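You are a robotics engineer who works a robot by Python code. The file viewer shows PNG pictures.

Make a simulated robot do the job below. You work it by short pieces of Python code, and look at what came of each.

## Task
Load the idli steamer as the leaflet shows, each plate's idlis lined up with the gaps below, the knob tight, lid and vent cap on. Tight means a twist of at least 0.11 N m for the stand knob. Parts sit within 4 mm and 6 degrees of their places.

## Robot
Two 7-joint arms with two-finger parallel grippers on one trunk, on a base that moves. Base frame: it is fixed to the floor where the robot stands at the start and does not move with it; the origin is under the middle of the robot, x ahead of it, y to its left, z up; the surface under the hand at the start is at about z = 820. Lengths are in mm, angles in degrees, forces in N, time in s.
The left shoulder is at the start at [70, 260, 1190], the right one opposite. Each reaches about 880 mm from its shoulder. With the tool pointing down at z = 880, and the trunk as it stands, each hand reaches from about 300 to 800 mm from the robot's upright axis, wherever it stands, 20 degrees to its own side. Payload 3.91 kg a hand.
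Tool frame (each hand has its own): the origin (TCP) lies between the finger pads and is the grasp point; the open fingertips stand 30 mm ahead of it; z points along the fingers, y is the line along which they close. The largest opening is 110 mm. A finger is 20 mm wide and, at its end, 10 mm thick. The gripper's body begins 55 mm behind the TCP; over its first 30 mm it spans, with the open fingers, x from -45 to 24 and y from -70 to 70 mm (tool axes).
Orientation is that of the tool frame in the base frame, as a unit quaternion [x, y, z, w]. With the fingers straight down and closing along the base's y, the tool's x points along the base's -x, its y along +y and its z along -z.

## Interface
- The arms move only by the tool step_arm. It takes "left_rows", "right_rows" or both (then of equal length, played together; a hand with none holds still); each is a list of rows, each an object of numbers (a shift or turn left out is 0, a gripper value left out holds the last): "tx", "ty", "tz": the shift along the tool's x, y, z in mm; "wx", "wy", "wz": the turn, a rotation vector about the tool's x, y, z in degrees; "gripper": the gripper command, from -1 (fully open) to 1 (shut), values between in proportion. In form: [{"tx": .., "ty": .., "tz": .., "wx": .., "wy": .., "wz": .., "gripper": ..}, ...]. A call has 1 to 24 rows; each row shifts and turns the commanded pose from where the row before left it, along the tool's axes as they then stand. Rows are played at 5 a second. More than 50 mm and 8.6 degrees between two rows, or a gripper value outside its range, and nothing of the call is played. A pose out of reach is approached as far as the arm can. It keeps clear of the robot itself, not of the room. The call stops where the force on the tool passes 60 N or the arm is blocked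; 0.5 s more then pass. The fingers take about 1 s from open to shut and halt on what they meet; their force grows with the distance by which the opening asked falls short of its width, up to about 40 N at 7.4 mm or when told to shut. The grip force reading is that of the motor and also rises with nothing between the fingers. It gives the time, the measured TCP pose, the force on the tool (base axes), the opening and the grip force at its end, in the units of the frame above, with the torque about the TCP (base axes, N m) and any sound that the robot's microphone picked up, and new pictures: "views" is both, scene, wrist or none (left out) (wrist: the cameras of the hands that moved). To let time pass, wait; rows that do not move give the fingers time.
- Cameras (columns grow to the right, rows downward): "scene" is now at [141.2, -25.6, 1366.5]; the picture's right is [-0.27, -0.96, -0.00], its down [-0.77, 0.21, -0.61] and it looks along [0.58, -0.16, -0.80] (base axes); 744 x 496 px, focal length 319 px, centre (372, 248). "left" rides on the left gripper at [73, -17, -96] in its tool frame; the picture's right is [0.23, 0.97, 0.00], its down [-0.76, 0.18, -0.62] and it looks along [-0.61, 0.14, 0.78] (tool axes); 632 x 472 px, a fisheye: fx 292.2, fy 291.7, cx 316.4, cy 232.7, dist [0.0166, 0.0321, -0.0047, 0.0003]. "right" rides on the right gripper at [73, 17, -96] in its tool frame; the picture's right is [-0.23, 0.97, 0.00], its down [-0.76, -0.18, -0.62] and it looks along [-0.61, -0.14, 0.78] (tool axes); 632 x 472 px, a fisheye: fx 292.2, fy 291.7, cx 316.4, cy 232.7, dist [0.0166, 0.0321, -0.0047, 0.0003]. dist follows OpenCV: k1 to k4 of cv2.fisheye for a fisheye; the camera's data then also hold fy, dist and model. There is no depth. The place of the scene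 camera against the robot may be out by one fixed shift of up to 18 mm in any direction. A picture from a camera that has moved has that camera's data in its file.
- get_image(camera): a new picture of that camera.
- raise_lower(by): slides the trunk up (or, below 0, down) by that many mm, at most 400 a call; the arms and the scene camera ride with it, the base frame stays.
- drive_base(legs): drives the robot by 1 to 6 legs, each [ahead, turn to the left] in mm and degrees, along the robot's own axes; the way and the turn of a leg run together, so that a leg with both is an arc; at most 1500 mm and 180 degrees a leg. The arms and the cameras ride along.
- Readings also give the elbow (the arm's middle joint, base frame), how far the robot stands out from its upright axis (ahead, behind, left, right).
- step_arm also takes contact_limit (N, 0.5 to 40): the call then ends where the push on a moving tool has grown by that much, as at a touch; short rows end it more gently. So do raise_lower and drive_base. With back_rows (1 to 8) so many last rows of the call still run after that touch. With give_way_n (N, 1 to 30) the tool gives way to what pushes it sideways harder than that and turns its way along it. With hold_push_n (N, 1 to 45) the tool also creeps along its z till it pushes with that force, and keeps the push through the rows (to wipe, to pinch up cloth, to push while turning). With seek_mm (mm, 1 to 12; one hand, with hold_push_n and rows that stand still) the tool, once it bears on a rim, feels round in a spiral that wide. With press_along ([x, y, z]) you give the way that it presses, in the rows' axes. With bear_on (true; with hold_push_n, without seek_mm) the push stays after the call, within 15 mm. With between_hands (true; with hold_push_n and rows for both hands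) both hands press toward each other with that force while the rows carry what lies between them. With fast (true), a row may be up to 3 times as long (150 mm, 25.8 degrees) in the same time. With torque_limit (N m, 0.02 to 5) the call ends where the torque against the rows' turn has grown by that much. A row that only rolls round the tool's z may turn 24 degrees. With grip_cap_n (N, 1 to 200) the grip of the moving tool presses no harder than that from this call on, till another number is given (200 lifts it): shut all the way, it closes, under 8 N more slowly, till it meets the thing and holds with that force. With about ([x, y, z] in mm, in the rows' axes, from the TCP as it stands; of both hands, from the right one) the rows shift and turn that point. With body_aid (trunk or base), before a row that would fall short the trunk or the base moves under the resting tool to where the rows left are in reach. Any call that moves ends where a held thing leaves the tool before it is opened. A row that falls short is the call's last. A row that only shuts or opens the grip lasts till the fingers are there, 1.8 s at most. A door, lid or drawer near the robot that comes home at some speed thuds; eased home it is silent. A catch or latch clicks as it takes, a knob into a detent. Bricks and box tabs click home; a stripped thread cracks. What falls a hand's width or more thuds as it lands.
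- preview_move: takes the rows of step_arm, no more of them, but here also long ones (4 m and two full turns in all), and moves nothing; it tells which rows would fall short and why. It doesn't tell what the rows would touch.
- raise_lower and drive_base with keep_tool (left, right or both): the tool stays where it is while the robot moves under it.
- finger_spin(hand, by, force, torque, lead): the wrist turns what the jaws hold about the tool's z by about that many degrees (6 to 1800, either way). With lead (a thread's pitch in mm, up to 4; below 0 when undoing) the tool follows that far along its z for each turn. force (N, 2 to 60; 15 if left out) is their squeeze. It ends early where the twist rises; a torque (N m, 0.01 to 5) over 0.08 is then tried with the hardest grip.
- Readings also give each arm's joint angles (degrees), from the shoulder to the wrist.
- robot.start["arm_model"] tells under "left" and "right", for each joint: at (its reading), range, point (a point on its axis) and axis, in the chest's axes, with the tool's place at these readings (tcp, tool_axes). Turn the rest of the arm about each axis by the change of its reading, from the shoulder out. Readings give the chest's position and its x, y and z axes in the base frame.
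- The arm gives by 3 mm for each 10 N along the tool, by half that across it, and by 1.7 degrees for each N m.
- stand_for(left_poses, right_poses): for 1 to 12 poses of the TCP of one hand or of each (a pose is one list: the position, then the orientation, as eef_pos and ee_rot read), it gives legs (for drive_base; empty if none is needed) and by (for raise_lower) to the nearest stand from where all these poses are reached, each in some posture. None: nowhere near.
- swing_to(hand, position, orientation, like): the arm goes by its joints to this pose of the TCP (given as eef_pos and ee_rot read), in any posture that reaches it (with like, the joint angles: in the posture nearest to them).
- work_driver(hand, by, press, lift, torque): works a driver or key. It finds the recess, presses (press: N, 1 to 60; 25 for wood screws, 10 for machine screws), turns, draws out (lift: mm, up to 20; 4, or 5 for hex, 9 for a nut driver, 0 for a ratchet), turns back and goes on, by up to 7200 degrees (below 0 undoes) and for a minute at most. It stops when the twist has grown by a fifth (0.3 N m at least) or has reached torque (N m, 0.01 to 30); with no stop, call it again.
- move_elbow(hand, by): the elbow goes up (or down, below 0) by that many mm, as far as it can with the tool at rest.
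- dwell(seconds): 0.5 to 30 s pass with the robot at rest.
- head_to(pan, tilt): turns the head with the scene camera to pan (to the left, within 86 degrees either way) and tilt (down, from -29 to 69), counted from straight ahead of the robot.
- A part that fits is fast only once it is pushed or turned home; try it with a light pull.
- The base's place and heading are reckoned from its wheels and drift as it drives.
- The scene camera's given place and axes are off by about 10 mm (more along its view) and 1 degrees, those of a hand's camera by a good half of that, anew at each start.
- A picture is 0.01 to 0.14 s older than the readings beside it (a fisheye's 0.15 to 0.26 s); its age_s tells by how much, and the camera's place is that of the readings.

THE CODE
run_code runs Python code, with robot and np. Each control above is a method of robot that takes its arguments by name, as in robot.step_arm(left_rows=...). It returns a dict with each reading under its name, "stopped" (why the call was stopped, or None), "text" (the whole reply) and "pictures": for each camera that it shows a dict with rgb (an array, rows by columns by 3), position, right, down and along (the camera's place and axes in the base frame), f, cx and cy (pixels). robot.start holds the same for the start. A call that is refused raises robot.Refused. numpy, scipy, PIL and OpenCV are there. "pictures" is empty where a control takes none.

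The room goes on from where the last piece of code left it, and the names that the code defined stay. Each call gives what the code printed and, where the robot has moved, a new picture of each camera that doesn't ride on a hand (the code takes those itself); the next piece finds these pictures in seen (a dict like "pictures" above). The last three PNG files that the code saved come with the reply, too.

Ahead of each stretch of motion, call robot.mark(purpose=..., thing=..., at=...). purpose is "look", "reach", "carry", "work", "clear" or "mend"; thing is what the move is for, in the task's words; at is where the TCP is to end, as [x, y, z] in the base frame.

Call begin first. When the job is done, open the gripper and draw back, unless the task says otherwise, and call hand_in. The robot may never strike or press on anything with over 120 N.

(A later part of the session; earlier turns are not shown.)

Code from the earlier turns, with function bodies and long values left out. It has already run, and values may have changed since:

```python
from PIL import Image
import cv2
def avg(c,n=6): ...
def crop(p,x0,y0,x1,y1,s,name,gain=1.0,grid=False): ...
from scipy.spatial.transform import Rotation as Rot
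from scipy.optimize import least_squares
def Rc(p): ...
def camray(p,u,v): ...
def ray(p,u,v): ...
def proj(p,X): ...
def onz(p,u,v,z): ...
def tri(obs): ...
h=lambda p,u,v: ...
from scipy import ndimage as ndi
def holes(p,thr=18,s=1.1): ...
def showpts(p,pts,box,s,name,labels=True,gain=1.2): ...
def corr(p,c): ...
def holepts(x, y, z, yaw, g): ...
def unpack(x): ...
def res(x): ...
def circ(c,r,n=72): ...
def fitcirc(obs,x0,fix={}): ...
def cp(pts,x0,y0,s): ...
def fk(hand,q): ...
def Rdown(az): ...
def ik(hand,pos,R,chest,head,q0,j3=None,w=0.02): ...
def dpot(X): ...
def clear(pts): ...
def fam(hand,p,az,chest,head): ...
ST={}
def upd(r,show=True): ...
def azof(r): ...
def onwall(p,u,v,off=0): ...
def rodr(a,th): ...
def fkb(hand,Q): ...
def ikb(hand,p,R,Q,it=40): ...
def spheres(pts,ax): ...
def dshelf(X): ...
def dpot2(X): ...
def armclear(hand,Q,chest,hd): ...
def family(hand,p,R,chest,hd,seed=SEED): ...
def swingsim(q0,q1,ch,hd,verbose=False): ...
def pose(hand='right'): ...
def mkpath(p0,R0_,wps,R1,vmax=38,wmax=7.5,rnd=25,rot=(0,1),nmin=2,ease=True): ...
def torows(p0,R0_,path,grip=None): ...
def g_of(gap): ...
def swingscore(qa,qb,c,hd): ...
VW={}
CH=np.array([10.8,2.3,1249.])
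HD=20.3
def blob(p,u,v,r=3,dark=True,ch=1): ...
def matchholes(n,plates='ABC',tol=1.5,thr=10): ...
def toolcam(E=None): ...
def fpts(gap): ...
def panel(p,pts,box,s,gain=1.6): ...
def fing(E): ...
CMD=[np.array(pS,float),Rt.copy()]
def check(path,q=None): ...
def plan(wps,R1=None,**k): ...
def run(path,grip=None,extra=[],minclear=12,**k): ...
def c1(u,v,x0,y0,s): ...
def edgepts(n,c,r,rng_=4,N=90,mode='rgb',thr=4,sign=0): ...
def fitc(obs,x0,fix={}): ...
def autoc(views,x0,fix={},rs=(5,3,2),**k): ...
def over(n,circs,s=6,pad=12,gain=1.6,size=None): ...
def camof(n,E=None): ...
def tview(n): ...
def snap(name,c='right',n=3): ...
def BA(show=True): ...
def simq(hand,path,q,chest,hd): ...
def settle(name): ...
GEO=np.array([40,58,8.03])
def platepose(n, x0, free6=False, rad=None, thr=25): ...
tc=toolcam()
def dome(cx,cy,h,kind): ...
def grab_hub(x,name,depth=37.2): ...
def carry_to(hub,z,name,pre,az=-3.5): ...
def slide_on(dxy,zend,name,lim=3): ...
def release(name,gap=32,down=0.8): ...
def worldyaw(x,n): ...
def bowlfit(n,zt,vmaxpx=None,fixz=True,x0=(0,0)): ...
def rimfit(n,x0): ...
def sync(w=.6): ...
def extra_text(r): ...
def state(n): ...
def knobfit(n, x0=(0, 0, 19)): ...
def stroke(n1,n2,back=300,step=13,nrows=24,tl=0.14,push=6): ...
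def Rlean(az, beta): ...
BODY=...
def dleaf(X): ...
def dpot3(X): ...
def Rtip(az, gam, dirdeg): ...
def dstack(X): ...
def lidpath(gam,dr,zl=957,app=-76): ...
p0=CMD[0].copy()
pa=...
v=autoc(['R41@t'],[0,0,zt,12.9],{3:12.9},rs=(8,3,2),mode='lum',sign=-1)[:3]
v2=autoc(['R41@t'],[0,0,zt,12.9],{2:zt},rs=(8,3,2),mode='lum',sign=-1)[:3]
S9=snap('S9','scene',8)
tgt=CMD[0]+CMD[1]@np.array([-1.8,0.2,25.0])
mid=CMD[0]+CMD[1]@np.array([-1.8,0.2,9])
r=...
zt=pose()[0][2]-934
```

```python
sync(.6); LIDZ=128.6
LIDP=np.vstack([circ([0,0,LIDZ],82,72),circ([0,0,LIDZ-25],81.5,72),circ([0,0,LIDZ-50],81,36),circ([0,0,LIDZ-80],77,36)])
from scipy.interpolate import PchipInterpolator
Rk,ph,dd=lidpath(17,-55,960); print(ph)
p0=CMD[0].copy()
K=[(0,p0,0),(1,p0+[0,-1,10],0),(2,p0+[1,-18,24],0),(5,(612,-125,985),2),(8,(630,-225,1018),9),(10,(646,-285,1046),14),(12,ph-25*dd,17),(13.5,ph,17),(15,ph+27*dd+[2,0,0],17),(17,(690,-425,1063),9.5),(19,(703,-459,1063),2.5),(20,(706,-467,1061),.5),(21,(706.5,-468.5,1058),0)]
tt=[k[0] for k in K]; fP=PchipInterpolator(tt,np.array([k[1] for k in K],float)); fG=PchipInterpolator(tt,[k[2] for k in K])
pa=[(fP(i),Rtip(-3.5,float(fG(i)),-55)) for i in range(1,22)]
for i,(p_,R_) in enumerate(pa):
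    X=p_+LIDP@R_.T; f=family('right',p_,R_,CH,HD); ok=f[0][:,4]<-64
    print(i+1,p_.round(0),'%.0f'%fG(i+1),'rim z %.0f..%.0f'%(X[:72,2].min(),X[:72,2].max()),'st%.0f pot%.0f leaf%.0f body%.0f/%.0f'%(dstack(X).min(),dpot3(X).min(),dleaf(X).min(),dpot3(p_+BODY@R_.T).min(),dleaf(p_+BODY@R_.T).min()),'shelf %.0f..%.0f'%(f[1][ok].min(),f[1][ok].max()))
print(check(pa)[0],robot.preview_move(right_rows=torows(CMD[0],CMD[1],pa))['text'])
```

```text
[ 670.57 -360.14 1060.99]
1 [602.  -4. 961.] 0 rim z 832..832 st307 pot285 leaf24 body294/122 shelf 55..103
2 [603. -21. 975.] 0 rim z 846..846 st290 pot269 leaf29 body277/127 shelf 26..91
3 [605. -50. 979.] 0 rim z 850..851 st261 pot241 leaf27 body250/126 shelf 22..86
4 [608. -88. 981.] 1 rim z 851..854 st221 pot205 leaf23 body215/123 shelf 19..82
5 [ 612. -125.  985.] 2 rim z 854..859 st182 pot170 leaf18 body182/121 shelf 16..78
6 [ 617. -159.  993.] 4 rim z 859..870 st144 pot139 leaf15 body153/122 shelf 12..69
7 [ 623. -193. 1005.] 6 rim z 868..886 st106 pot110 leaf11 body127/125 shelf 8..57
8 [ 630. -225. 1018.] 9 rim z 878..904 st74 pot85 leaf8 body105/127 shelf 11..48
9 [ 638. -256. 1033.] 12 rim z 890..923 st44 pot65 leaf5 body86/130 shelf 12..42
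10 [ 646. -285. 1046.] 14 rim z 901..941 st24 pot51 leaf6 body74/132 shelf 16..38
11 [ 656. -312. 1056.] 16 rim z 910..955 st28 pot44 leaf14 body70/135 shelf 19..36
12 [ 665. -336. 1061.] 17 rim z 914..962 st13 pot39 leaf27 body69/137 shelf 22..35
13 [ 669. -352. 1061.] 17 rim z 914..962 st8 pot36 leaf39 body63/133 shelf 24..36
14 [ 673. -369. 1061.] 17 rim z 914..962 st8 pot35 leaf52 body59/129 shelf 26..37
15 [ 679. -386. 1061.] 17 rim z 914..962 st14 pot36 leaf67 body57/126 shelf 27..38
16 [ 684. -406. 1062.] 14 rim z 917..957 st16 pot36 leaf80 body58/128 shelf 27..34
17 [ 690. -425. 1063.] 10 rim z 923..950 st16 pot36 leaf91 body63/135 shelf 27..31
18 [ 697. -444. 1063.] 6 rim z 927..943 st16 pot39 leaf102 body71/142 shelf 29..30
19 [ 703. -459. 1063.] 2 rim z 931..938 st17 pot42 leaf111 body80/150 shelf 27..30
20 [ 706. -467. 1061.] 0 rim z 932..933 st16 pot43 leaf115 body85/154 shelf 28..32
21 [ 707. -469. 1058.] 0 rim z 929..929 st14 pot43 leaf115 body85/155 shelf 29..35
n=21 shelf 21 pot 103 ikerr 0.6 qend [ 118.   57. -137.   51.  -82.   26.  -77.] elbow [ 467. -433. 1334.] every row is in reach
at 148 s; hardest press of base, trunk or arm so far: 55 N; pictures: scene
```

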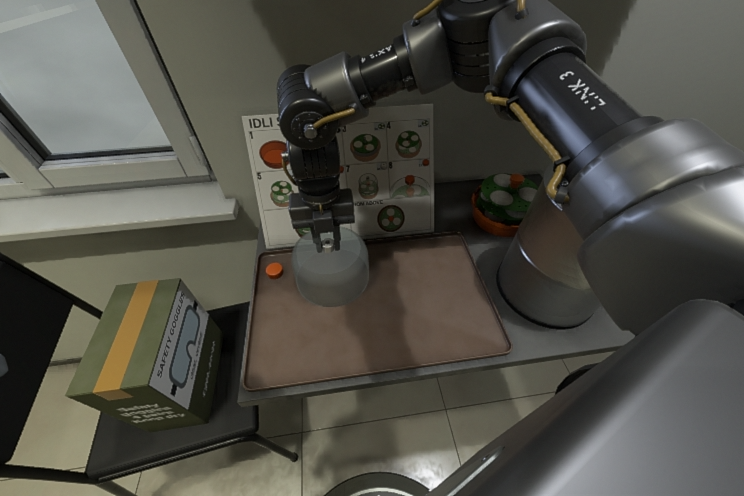

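```python
ph2=ph+[0,0,2]
K=[(0,p0,0),(1,p0+[-1,-1,10],0),(2,p0+[-3,-18,22],0),(5,(594,-130,976),1),(8,(608,-232,1004),8),(10,(630,-290,1043),14.5),(12,ph2-25*dd+[-3,0,0],17),(13.5,ph2,17),(15,ph2+27*dd+[2,0,0],17),(17,(690,-425,1064),9.5),(19,(703,-459,1063),2.5),(20,(706,-467,1061),.5),(21,(706.5,-468.5,1057),0)]
tt=[k[0] for k in K]; fP=PchipInterpolator(tt,np.array([k[1] for k in K],float)); fG=PchipInterpolator(tt,[k[2] for k in K])
pa=[(fP(i),Rtip(-3.5,float(fG(i)),-55)) for i in range(1,22)]
for i,(p_,R_) in enumerate(pa):
    X=p_+LIDP@R_.T; f=family('right',p_,R_,CH,HD); ok=f[0][:,4]<-64
    print(i+1,p_.round(0),'%.0f'%fG(i+1),'rim z %.0f..%.0f'%(X[:72,2].min(),X[:72,2].max()),'st%.0f pot%.0f leaf%.0f body%.0f'%(dstack(X).min(),dpot3(X).min(),dleaf(X).min(),dpot3(p_+BODY@R_.T).min()),'shelf %.0f..%.0f'%(f[1][ok].min(),f[1][ok].max()))
print(check(pa)[0])
```

```text
1 [601.  -4. 961.] 0 rim z 832..832 st307 pot285 leaf25 body293 shelf 55..103
2 [599. -21. 973.] 0 rim z 844..844 st291 pot268 leaf31 body276 shelf 27..92
3 [597. -51. 974.] 0 rim z 846..846 st262 pot238 leaf32 body247 shelf 25..91
4 [595. -91. 975.] 0 rim z 846..847 st223 pot199 leaf32 body208 shelf 23..90
5 [ 594. -130.  976.] 1 rim z 846..849 st185 pot160 leaf31 body170 shelf 24..89
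6 [ 596. -165.  981.] 2 rim z 849..856 st148 pot127 leaf28 body139 shelf 24..83
7 [ 601. -200.  991.] 5 rim z 856..871 st108 pot95 leaf25 body111 shelf 18..72
8 [ 608. -232. 1004.] 8 rim z 865..888 st71 pot67 leaf21 body86 shelf 20..62
9 [ 617. -262. 1023.] 11 rim z 881..914 st45 pot47 leaf19 body68 shelf 20..51
10 [ 630. -290. 1043.] 14 rim z 898..939 st22 pot35 leaf19 body59 shelf 23..42
11 [ 647. -315. 1056.] 16 rim z 910..956 st29 pot35 leaf22 body62 shelf 23..36
12 [ 662. -336. 1063.] 17 rim z 916..964 st15 pot37 leaf29 body68 shelf 20..32
13 [ 668. -352. 1063.] 17 rim z 916..964 st10 pot36 leaf40 body63 shelf 22..34
14 [ 673. -369. 1063.] 17 rim z 916..964 st10 pot35 leaf53 body60 shelf 24..35
15 [ 679. -386. 1063.] 17 rim z 916..964 st15 pot36 leaf67 body58 shelf 26..36
16 [ 684. -406. 1063.] 14 rim z 919..959 st17 pot36 leaf80 body58 shelf 26..33
17 [ 690. -425. 1064.] 10 rim z 924..951 st17 pot36 leaf91 body63 shelf 26..30
18 [ 697. -444. 1064.] 6 rim z 928..944 st17 pot39 leaf102 body71 shelf 28..29
19 [ 703. -459. 1063.] 2 rim z 931..938 st17 pot42 leaf111 body80 shelf 27..30
20 [ 706. -467. 1061.] 0 rim z 932..933 st16 pot43 leaf115 body85 shelf 28..32
21 [ 707. -469. 1057.] 0 rim z 928..928 st13 pot43 leaf115 body85 shelf 30..36
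n=21 shelf 28 pot 104 ikerr 0.6 qend [ 118.   57. -137.   51.  -82.   26.  -77.] elbow [ 467. -433. 1334.]
at 148 s; hardest press of base, trunk or arm so far: 55 N; pictures: none, as the robot has not moved
```

```python
robot.mark(purpose='carry',thing='lid',at=[706.5,-468.5,1057])
r=run(pa)
settle('R43'); crop(VW['R43'],0,0,632,472,2,'a.png',1.4); print(ST['right_wrist_force'],ST['right_ft_torque'])
```

```text
plan: n=21 shelf 28 pot 104 ikerr 0.6 qend [ 118.   57. -137.   51.  -82.   26.  -77.] elbow [ 467. -433. 1334.] | every row is in reach
t 152.4 stop: None | pos [707.2, -467.5, 1054.7] az -3.6 F [-0.1, 0.0, -1.6] T [-0.01, 0.02, 0.02] gap 25.0 gf 40.0 
   q [120.8, 56.7, -142.6, 53.8, -78.5, 28.0, -73.7] el [467.0, -432.9, 1338.7] chest [11.4, 0.8, 1244.9]
   meas-cmd [ 0.7  1.  -2.3] [-0.46 -0.21 -0.05] arm clear [array([33.]), array([122.])]
   > right joints allow a turn about the tool's z of: [250.0, -100.0]
[-0.2, 0.4, -0.6] [0.05, 0.04, -0.01]
at 153 s; hardest press of base, trunk or arm so far: 55 N; pictures: scene, a.png
```

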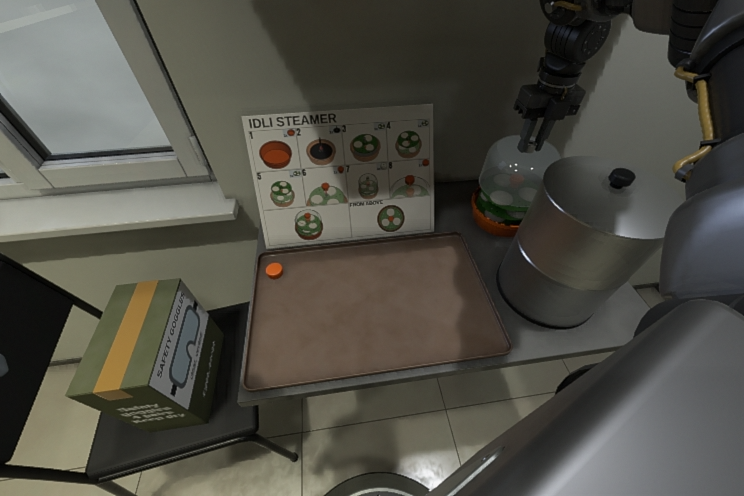

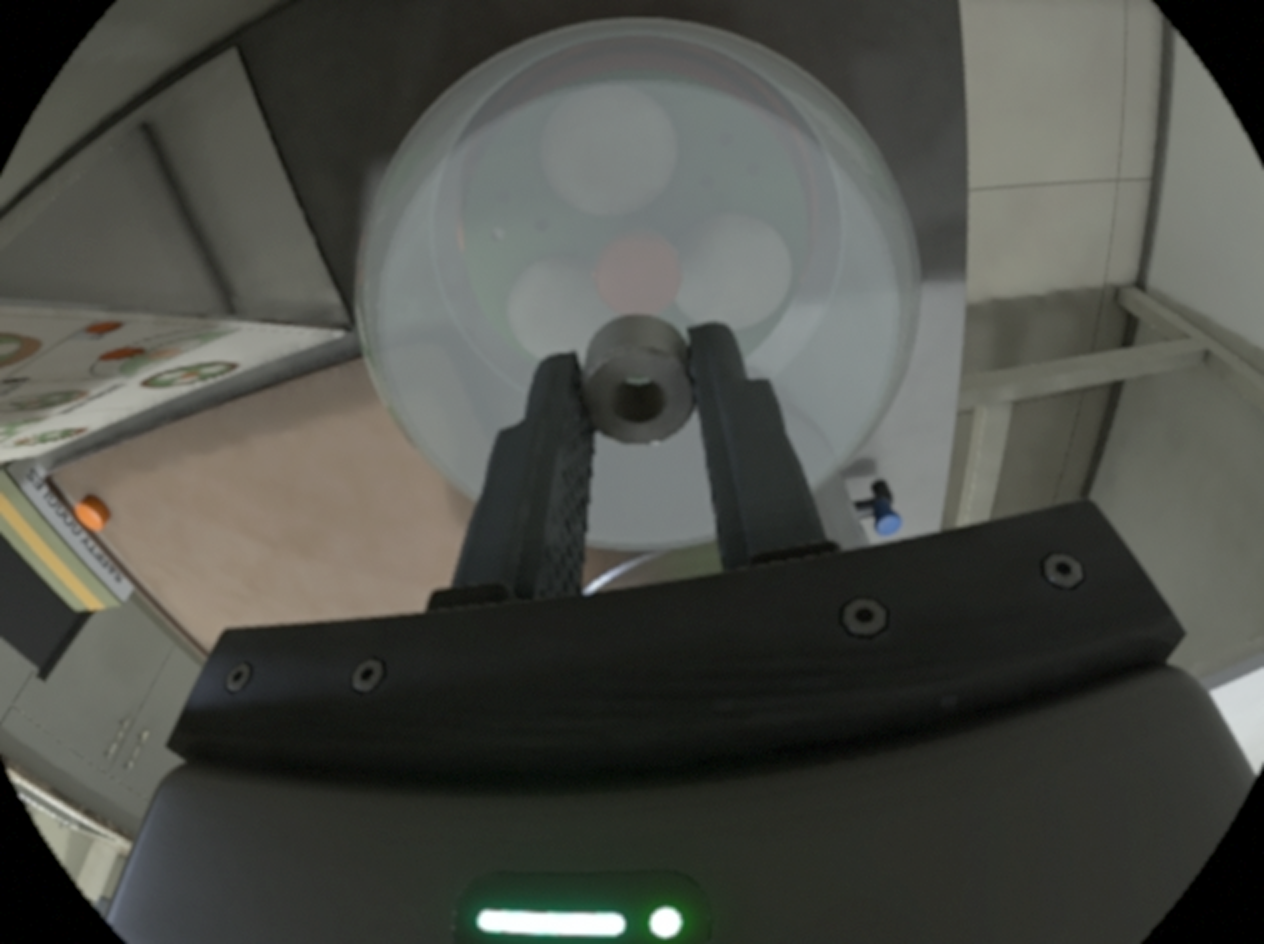

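```python
R43=snap('R43',n=12)
def enh(n,box,s,name,circs=[]):
    x0,y0,x1,y1=box; im=VW[n]['rgb'][y0:y1,x0:x1].astype(float); m=ndi.gaussian_filter(im,(12,12,0)); im=np.clip(128+(im-m)*7,0,255).astype(np.uint8)
    im=cv2.resize(im,None,fx=s,fy=s,interpolation=cv2.INTER_CUBIC)
    for c in circs:
        for u,v in proj(tc,circ(c[:3],c[3],36)): cv2.circle(im,(int(round((u-x0+.5)*s-.5)),int(round((v-y0+.5)*s-.5))),2,(255,0,0),-1)
    Image.fromarray(im).save(name)
def redfit(n,x0,vmax=None,fixR=False):
    x=np.array(x0,float); im=ndi.gaussian_filter(VW[n]['rgb'].astype(float),(1,1,0)); o=im[...,0]-im[...,1]
    for it in range(3):
        pts=[]
        for a in np.radians(np.arange(0,360,3.)):
            s=np.arange(-4,4,.1); uv=proj(tc,np.c_[x[0]+(x[3]+s)*np.cos(a),x[1]+(x[3]+s)*np.sin(a),np.full(len(s),x[2])])
            if uv[:,1].min()<2 or (vmax and uv[:,1].mean()>vmax): continue
            v=ndi.map_coordinates(o,[uv[:,1],uv[:,0]],order=1); gq=ndi.gaussian_filter1d(-np.gradient(v),5); j=gq.argmax()
            if 3<j<len(s)-4 and gq[j]>.06: pts.append(uv[j])
        x,m,nn=fitc([(n+'@t',pts)],x,{2:x0[2],3:x0[3]} if fixR else {2:x0[2]})
    return x,m,nn
z0=pose()[0][2]+.5
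kb=redfit('R43',[0,0,z0-949.5,16]); print('knob',kb)
bw=redfit('R43',[0,0,z0-872.6,87.5],130,True); print('bowl',bw)
for n in('R42','R43'):
    print(n,'lid rim',autoc([n+'@t'],[0,0,128.6,80],{2:128.6},rs=(4,3,2),mode='lum',sign=1,thr=.8)[:3],'outline',autoc([n+'@t'],[0,0,50,77],{2:50},rs=(7,3,2),mode='rgb',thr=3)[:3])
lr=autoc(['R43@t'],[0,0,128.6,80],{2:128.6},rs=(4,3,2),mode='lum',sign=1,thr=.8)[0]
enh('R43',(170,0,470,280),4.5,'a.png',[kb[0],bw[0],lr])
```

```text
knob (array([ -1.61,  -0.62, 105.  ,  15.74]), 0.2, 120)
bowl (array([ -1.87,  -0.51, 181.9 ,  87.5 ]), 0.22, 58)
R42 lid rim (array([  1.48,   0.48, 128.6 ,  80.71]), 0.16, 47) outline (array([-1.25, -1.94, 50.  , 79.6 ]), 0.27, 49)
R43 lid rim (array([  1.27,   0.06, 128.6 ,  81.04]), 0.09, 61) outline (array([-1.65, -0.68, 50.  , 80.8 ]), 0.15, 56)
at 153 s; hardest press of base, trunk or arm so far: 55 N; pictures: a.png
```

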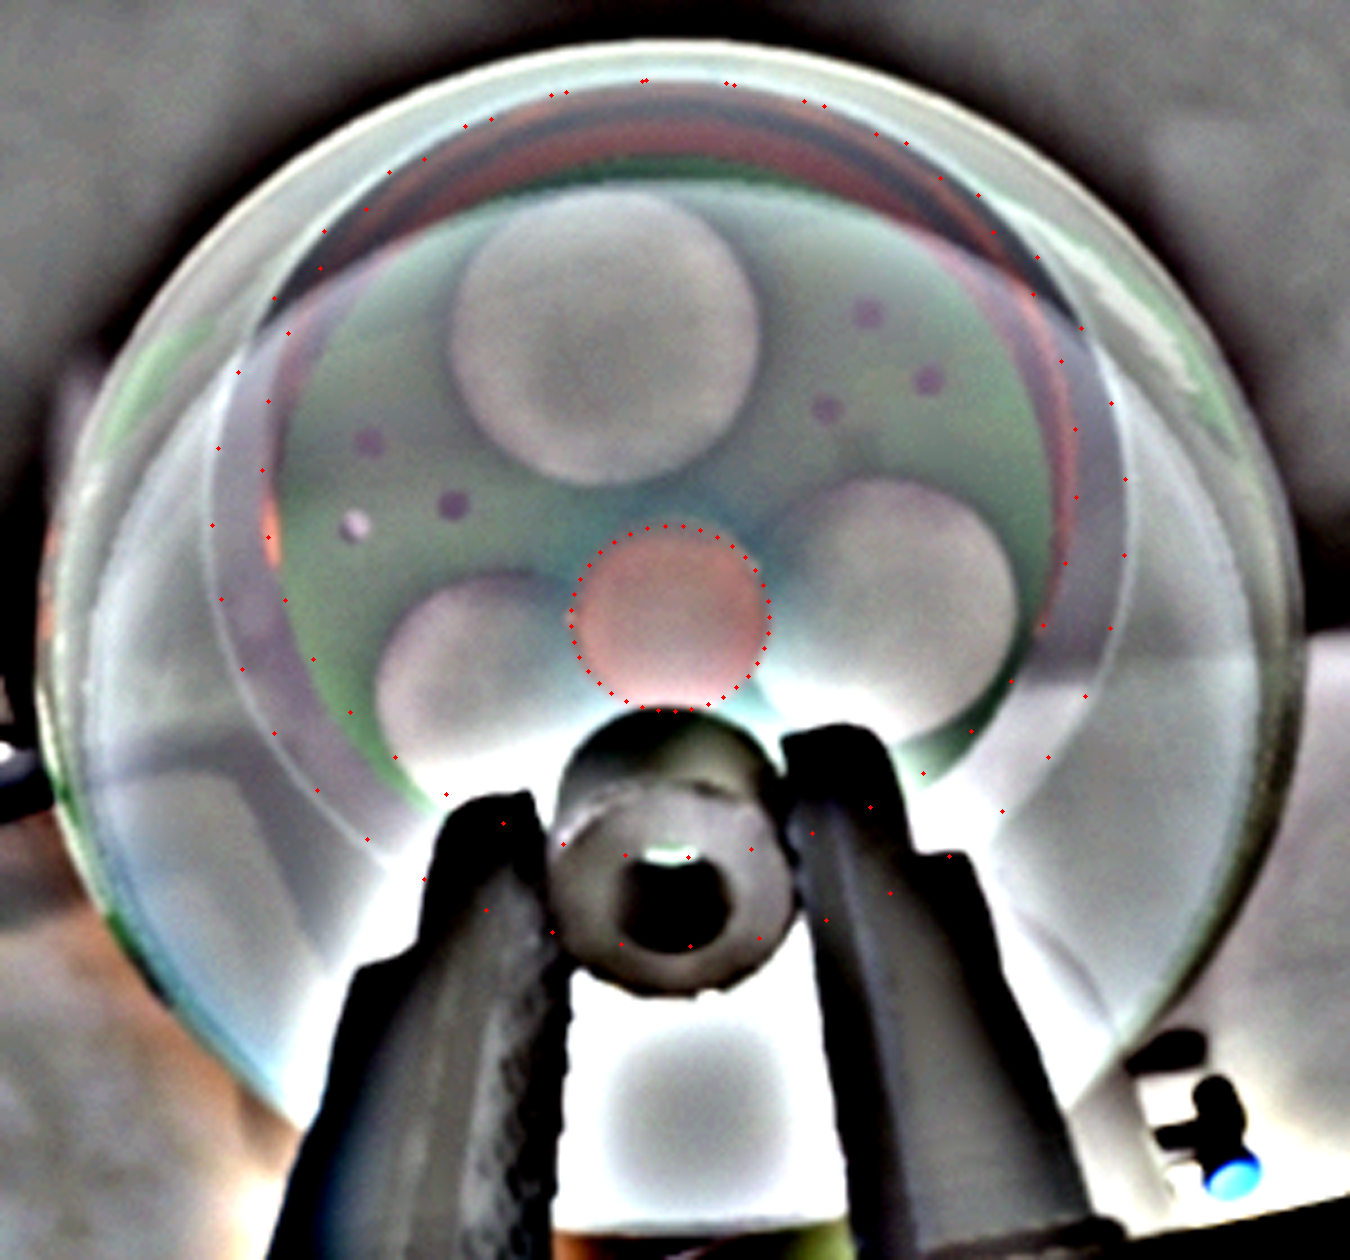

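```python
sync(.6); Rm=Rot.from_rotvec(np.radians([-.33,-.13,0])).as_matrix()@CMD[1]; CMD[1]=Rm
# bowl centre in the world as the hand sees it; the lid's rim centre goes over it with the tool upright
bc=CMD[0]+Rm@np.array([-1.8,-0.55,182]); Rv=Rdown(-3.5); t=bc-Rv@np.array([1.3,0.1,0]); z0=CMD[0][2]; print(bc,t,z0)
robot.mark(purpose='carry',thing='lid',at=[t[0],t[1],995])
zs=[z0-2,z0-7,z0-14,z0-22,z0-30,z0-38,z0-45,z0-50]+list(np.arange(z0-53,986,-2.5))
r=run([(np.array([t[0],t[1],z_]),Rv) for z_ in zs],contact_limit=4)
settle('R44'); R44=snap('R44',n=10); z0=pose()[0][2]
bw=redfit('R44',[0,0,z0-872.6,87.5],None,True); kb=redfit('R44',[0,0,z0-949.5,16],170); print(z0,'bowl',bw,'knob',kb,ST['right_wrist_force'],ST['right_ft_torque'])
enh('R44',(170,0,470,280),4.5,'a.png',[bw[0]])
S10=snap('S10','scene',8); crop(S10,455,140,575,245,10,'b.png',1.6)
```

```text
[ 706.71 -468.53  873.2 ] [ 705.42 -468.35  873.2 ] 1055.1999999999998
plan: n=15 shelf 36 pot 90 ikerr 0.0 qend [ 112.   59. -140.   56.  -70.   26.  -69.] elbow [ 469. -440. 1305.] | every row is in reach
t 156.8 stop: stopped in row 15 (right hand): the force on the tool changed by as much as was asked; the commanded pose now lies on the row's line, as far along as the tool got | pos [704.8, -467.8, 991.6] az -3.4 F [0.7, -0.4, -0.8] T [-0.04, -0.03, 0.03] gap 25.0 gf 40.1 
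   q [113.1, 59.6, -139.0, 56.5, -71.6, 25.5, -70.1] el [468.4, -444.4, 1307.4] chest [11.5, 0.5, 1244.8]
   meas-cmd [0. 0. 0.] [0. 0. 0.] arm clear [array([68.]), array([90.])]
   > right joints allow a turn about the tool's z of: [250.0, -100.0]
   > stopped in row 15 (right hand): the force on the tool changed by as much as was asked; the commanded pose now lies on the row's line, as far along as the tool got
991.6 bowl (array([  2.36,   1.33, 119.  ,  87.5 ]), 0.74, 39) knob (array([ 4.75,  0.72, 42.1 , 15.21]), 0.1, 58) [0.9, -0.2, -0.3] [0.0, 0.0, 0.02]
at 157 s; hardest press of base, trunk or arm so far: 55 N; pictures: scene, a.png, b.png
```

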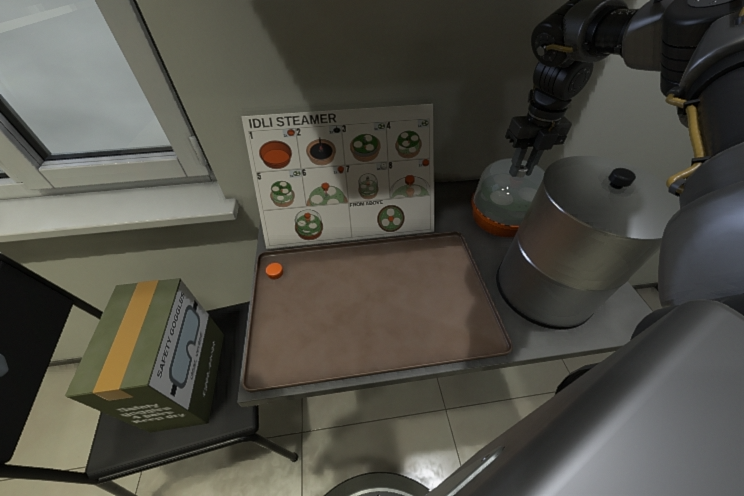

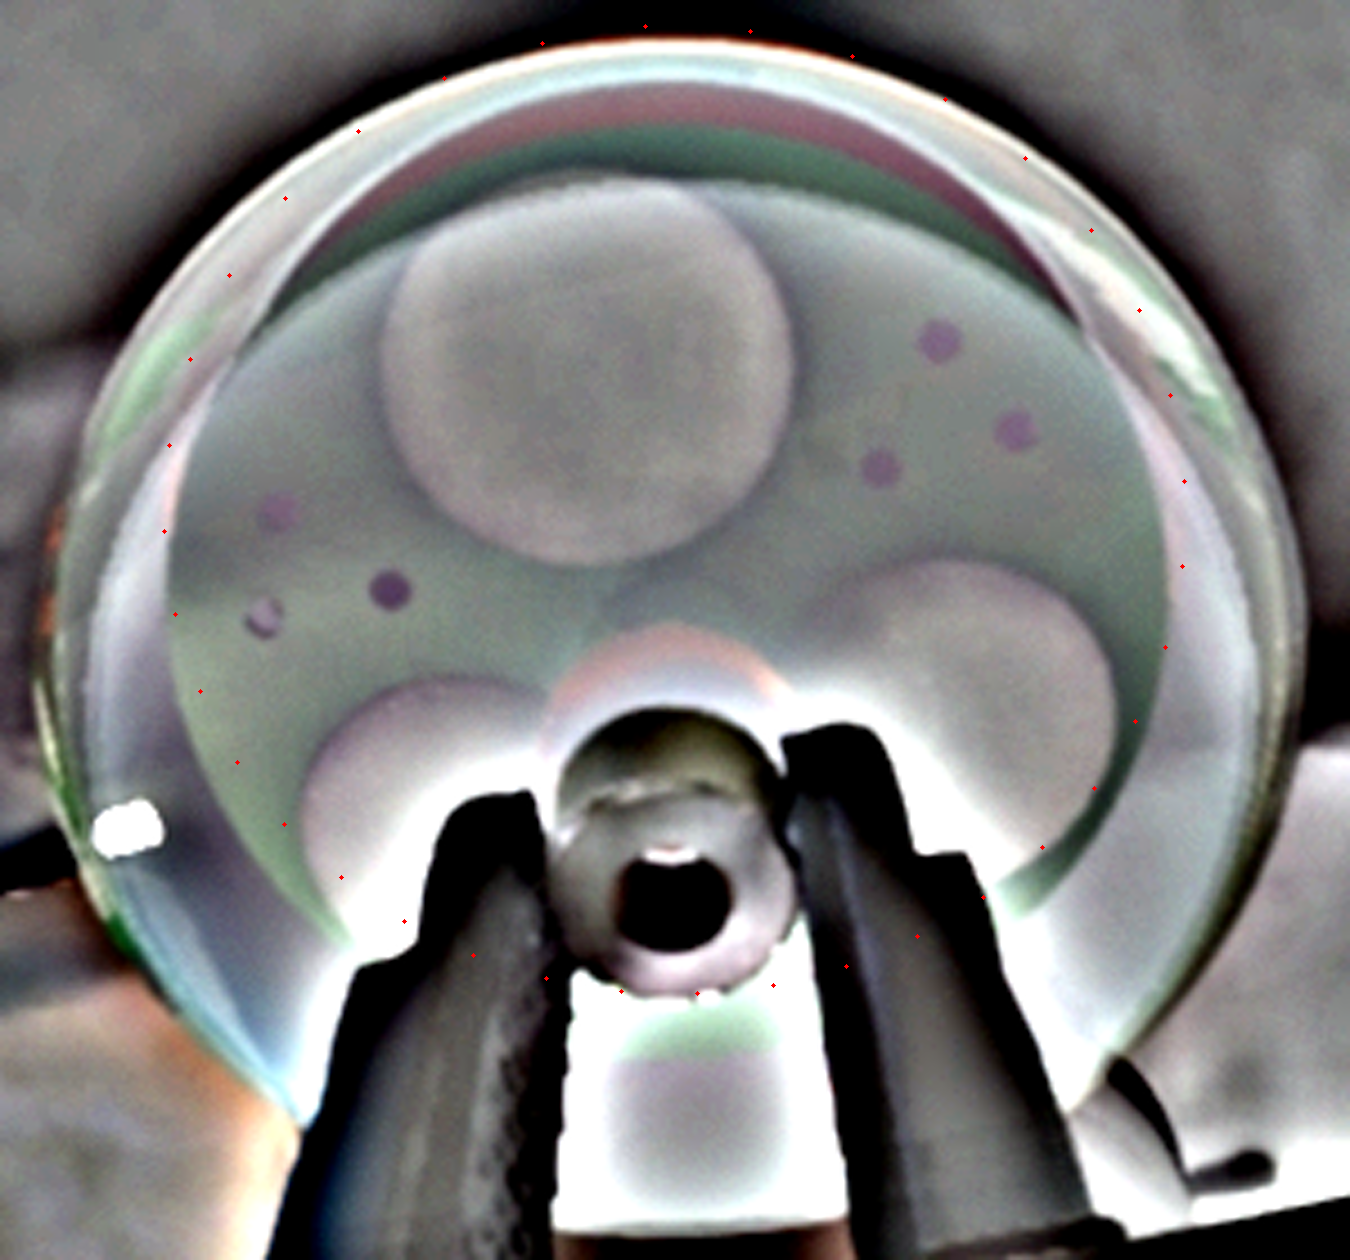

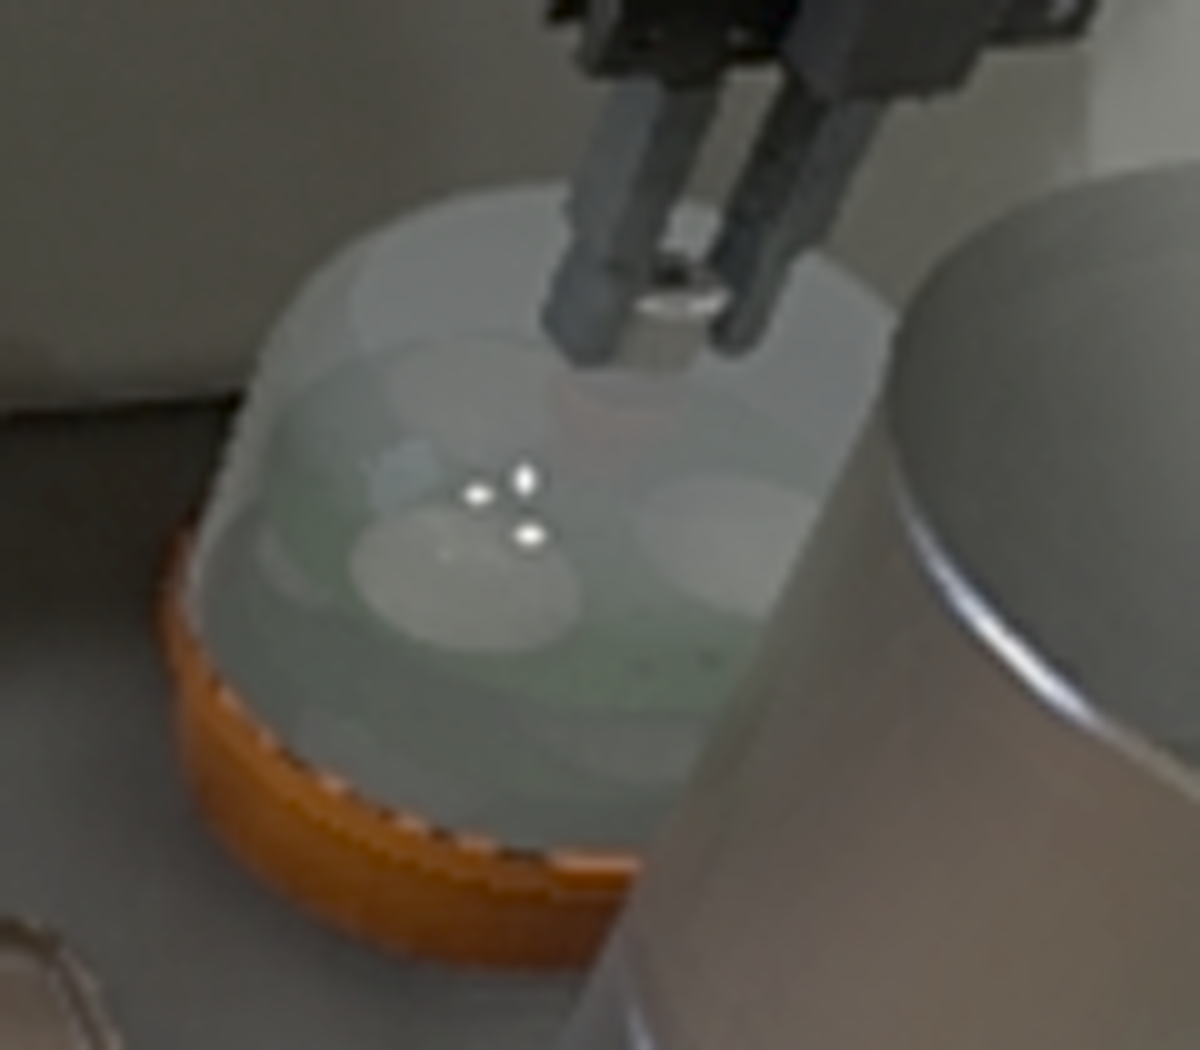

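```python
def holefit(uvs,x0):
    x=np.array(x0,float); uv=proj(tc,holepts(*x,GEO)); idx=[int(np.linalg.norm(uv-q,axis=1).argmin()) for q in uvs]
    for it in range(3):
        s=least_squares(lambda y:(proj(tc,holepts(*y,GEO)[idx])-uvs).ravel(),x); x=s.x
        uvs=np.array(uvs)
    return x,np.std(s.fun).round(2)
hv=np.array(cp([(390,590),(277,512),(265,618),(881,468),(940,341),(1015,431)],170,0,4.5)); print('plate',holefit(hv,[1,0,82,60]))
print('ledge',[autoc([n+'@t'],[x_,y_,z_+9,80.5],{2:z_+d_},rs=(3,2),mode='lum',sign=-1,thr=1.5)[:3] for n,x_,y_,z_ in(('R9',-2.9,-.2,41.05),) for d_ in(6,8,10,12)])
robot.mark(purpose='work',thing='lid',at=[705,-468,990])
r=upd(robot.step_arm(right_rows=[{}]*5,hold_push_n=15)); extra_text(r); CMD[:]=pose()
R45=snap('R45',n=10); enh('R45',(170,0,470,280),4.5,'a.png')
```

```text
plate (array([ 1.34, -0.6 , 81.79, 58.63]), np.float64(0.21))
ledge [(array([-1.91,  0.24, 47.05, 80.2 ]), 0.26, 38), (array([-2.9 ,  0.03, 49.05, 81.33]), 0.27, 38), (array([-3.88, -0.17, 51.05, 82.47]), 0.27, 38), (array([-4.87, -0.38, 53.05, 83.6 ]), 0.27, 38)]
t 158.5 stop: None | pos [705.1, -467.5, 991.2] az -3.6 F [0.9, -2.9, 13.2] T [-0.12, 0.17, 0.04] gap 25.0 gf 39.8 
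   q [112.4, 59.2, -139.0, 55.7, -71.3, 25.8, -70.2] el [469.8, -441.1, 1303.9] chest [9.6, 1.9, 1245.5]
   > right joints allow a turn about the tool's z of: [250.0, -100.0]
at 159 s; hardest press of base, trunk or arm so far: 55 N; pictures: scene, a.png
```

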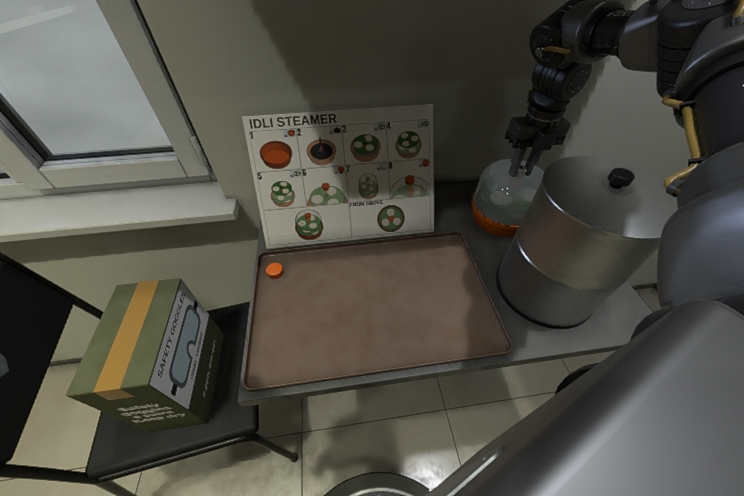

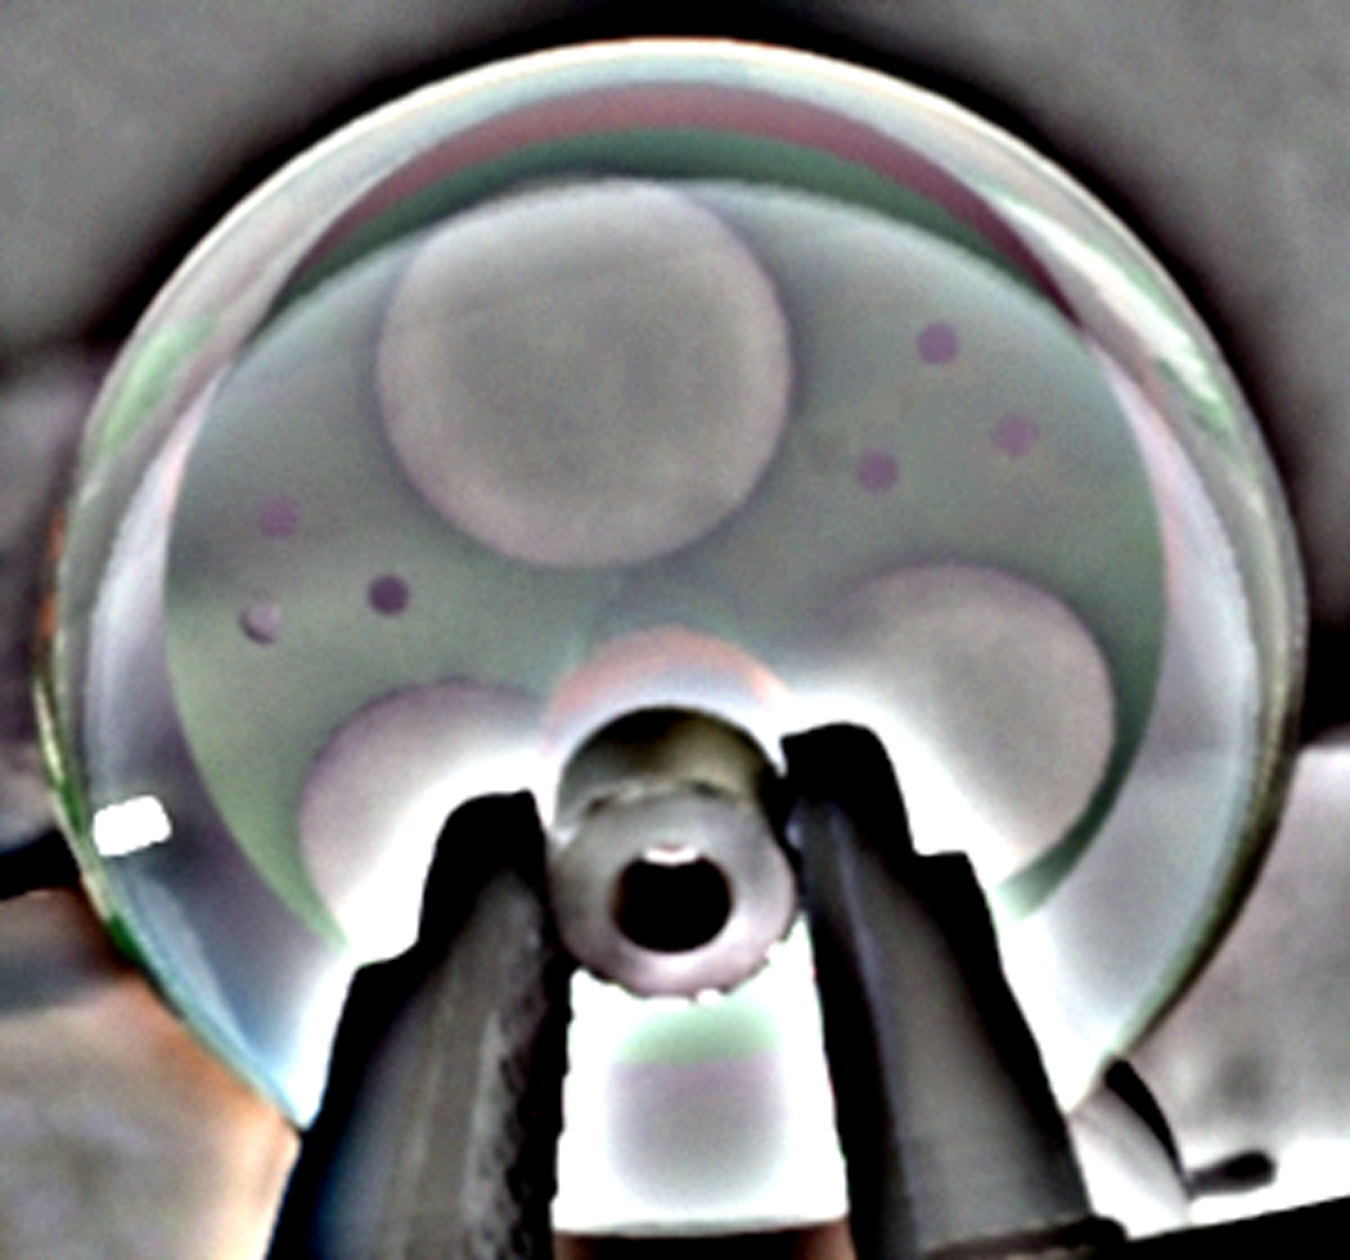

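```python
robot.mark(purpose='clear',thing='lid',at=[705,-468,991])
r=upd(robot.step_arm(right_rows=[{'tz':-3.6},{'gripper':g_of(46)},{}])); CMD[:]=[pose()[0],Rdown(azof(ST))]
R46=snap('R46',n=8); z0=pose()[0][2]
lt=autoc(['R46@t'],[1,0,16.5,12.6],{3:12.6},rs=(4,3,2),thr=2)[:3]; lr=autoc(['R46@t'],[1,0,128.6,81],{2:128.6},rs=(3,2),mode='lum',sign=1,thr=.8)[:3]; print('vent',lt,'rim',lr)
crop(R46,250,130,390,250,8,'b.png',1.4)
c25=camof('R25'); print('tray rim near cap',[onz(c25,u/2,v/2,833) for u,v in((700,222),(800,240),(880,262))])
print('cap',autoc(['R41','R42','L0','L3','L1'],[638,125.7,838,17.8],rs=(3,2),mode='rgb')[:3])
p0=CMD[0].copy()
pa=plan([(p0[0],p0[1],1026),(660,-335,1005),(625,-200,950),(628,60,925),(636.5,125.5,915),(637,125.5,895)],-3.5,vmax=46,rnd=14); print(check(pa)[0])
for p_,R_ in pa: print(p_.round(0),'%.0f/%.0f'%(dpot3(p_+BODY@R_.T).min(),dleaf(p_+BODY@R_.T).min()),end=' | ')
```

```text
t 159.4 stop: None | pos [705.2, -467.7, 990.5] az -3.4 F [0.4, 2.8, 2.4] T [0.01, -0.05, 0.05] gap 45.5 gf 0.1 
   q [112.2, 59.0, -139.1, 55.4, -71.4, 26.2, -70.4] el [469.2, -438.1, 1305.1] chest [9.8, 3.0, 1244.8]
vent (array([ 3.04,  1.98, 10.67, 12.6 ]), 0.14, 67) rim (array([  0.7 ,   1.5 , 128.6 ,  82.32]), 0.14, 34)
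tray rim near cap [array([602.63, 169.85, 833.  ]), array([632.36, 168.43, 833.  ]), array([658.93, 165.82, 833.  ])]
cap (array([637.84, 125.8 , 838.57,  17.56]), 0.36, 402)
n=16 shelf 51 pot 84 ikerr 0.0 qend [  92.    0. -123.   56.  -63.   20.   -6.] elbow [ 513.  -63. 1248.]
[ 705. -467. 1015.] 80/144 | [ 692. -429. 1020.] 63/123 | [ 678. -387. 1013.] 55/109 | [ 663. -344. 1006.] 59/111 | [ 652. -303.  992.] 65/95 | [ 641. -262.  975.] 81/82 | [ 631. -222.  959.] 105/85 | [ 625. -178.  948.] 138/86 | [ 626. -133.  944.] 179/86 | [626. -88. 939.] 220/86 | [627. -43. 935.] 263/86 | [627.   2. 931.] 306/85 | [628.  47. 926.] 349/85 | [632.  92. 920.] 394/81 | [636. 123. 910.] 425/74 | [637. 126. 895.] 427/67 |
at 159 s; hardest press of base, trunk or arm so far: 55 N; pictures: scene, b.png
```

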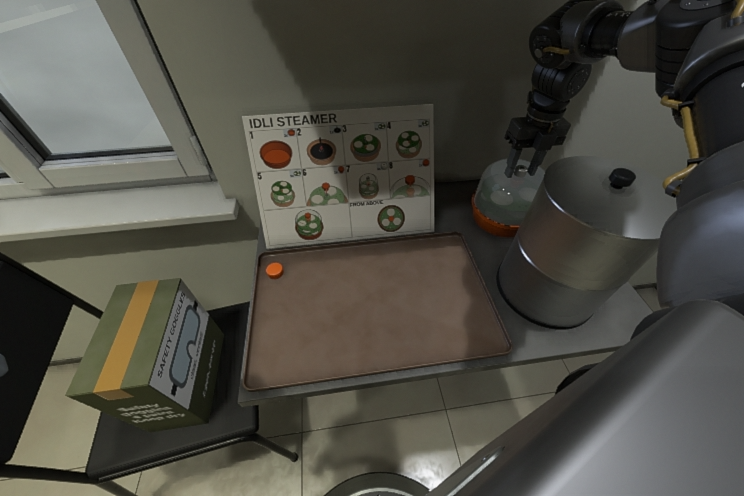

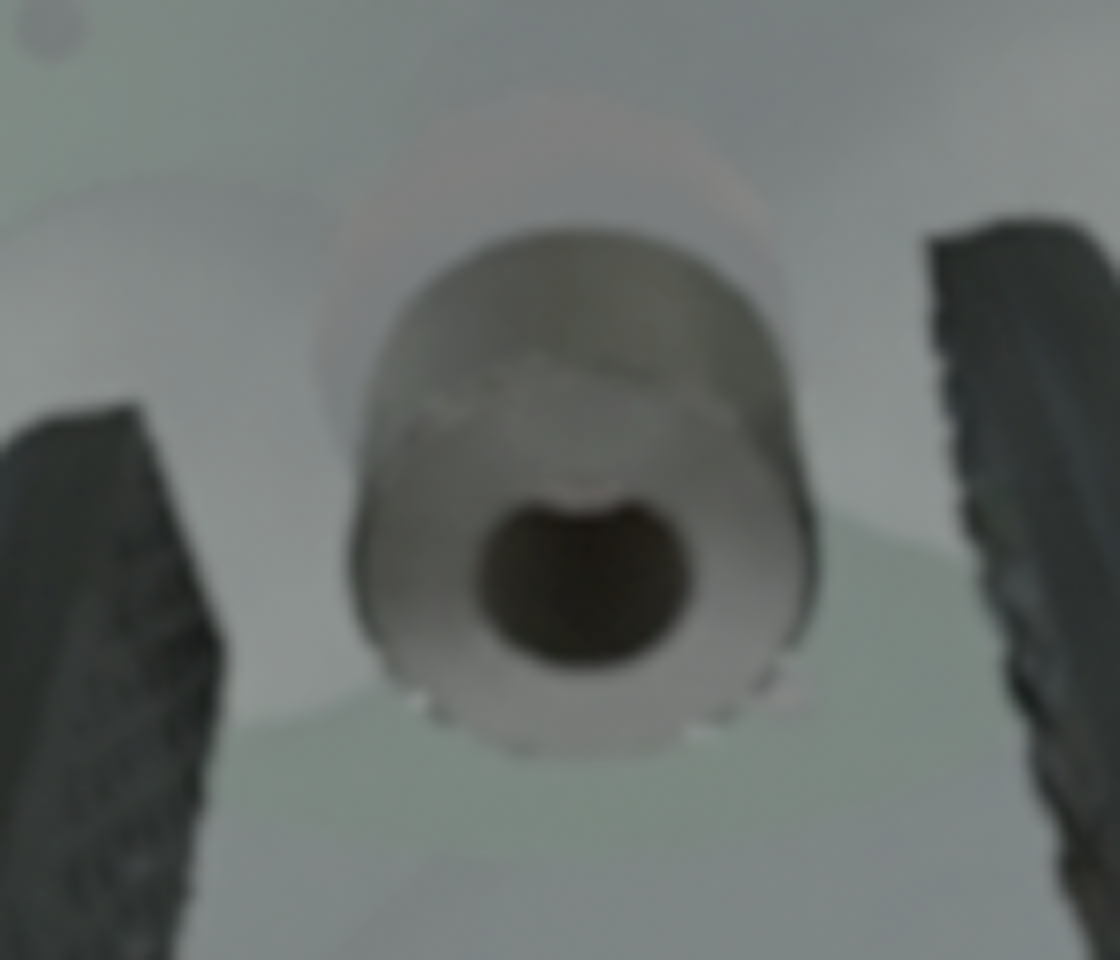

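```python
hc=onz(tc,*c1(584,580,250,130,8),16.2); VENT=pose()[0]+pose()[1]@hc; print(hc,VENT)
robot.mark(purpose='reach',thing='vent cap',at=[637,125.5,895])
r=run(pa,grip=g_of(46))
settle('R47'); crop(VW['R47'],0,0,632,472,2,'a.png',1.2); crop(VW['R47'],240,100,420,250,7,'b.png',1.2)
print(ST['right_wrist_force'])
```

```text
[-0.78  1.18 16.2 ] [ 704.23 -468.73  974.3 ]
plan: n=16 shelf 51 pot 84 ikerr 0.0 qend [  92.    0. -123.   56.  -63.   20.   -6.] elbow [ 513.  -63. 1248.] | every row is in reach
t 163.1 stop: None | pos [636.9, 127.3, 897.1] az -3.4 F [0.2, 0.1, 0.1] T [-0.01, -0.01, 0.0] gap 45.8 gf 0.1 
   q [91.8, 1.1, -119.0, 55.6, -66.1, 17.6, -8.2] el [514.8, -63.5, 1242.8] chest [10.8, 1.3, 1245.2]
   meas-cmd [-0.1  1.8  2.1] [0.35 0.33 0.06] arm clear [array([119.]), array([229.])]
   > right joints allow a turn about the tool's z of: [190.0, -180.0]
[-0.2, 0.3, 0.5]
at 164 s; hardest press of base, trunk or arm so far: 55 N; pictures: scene, a.png, b.png
```

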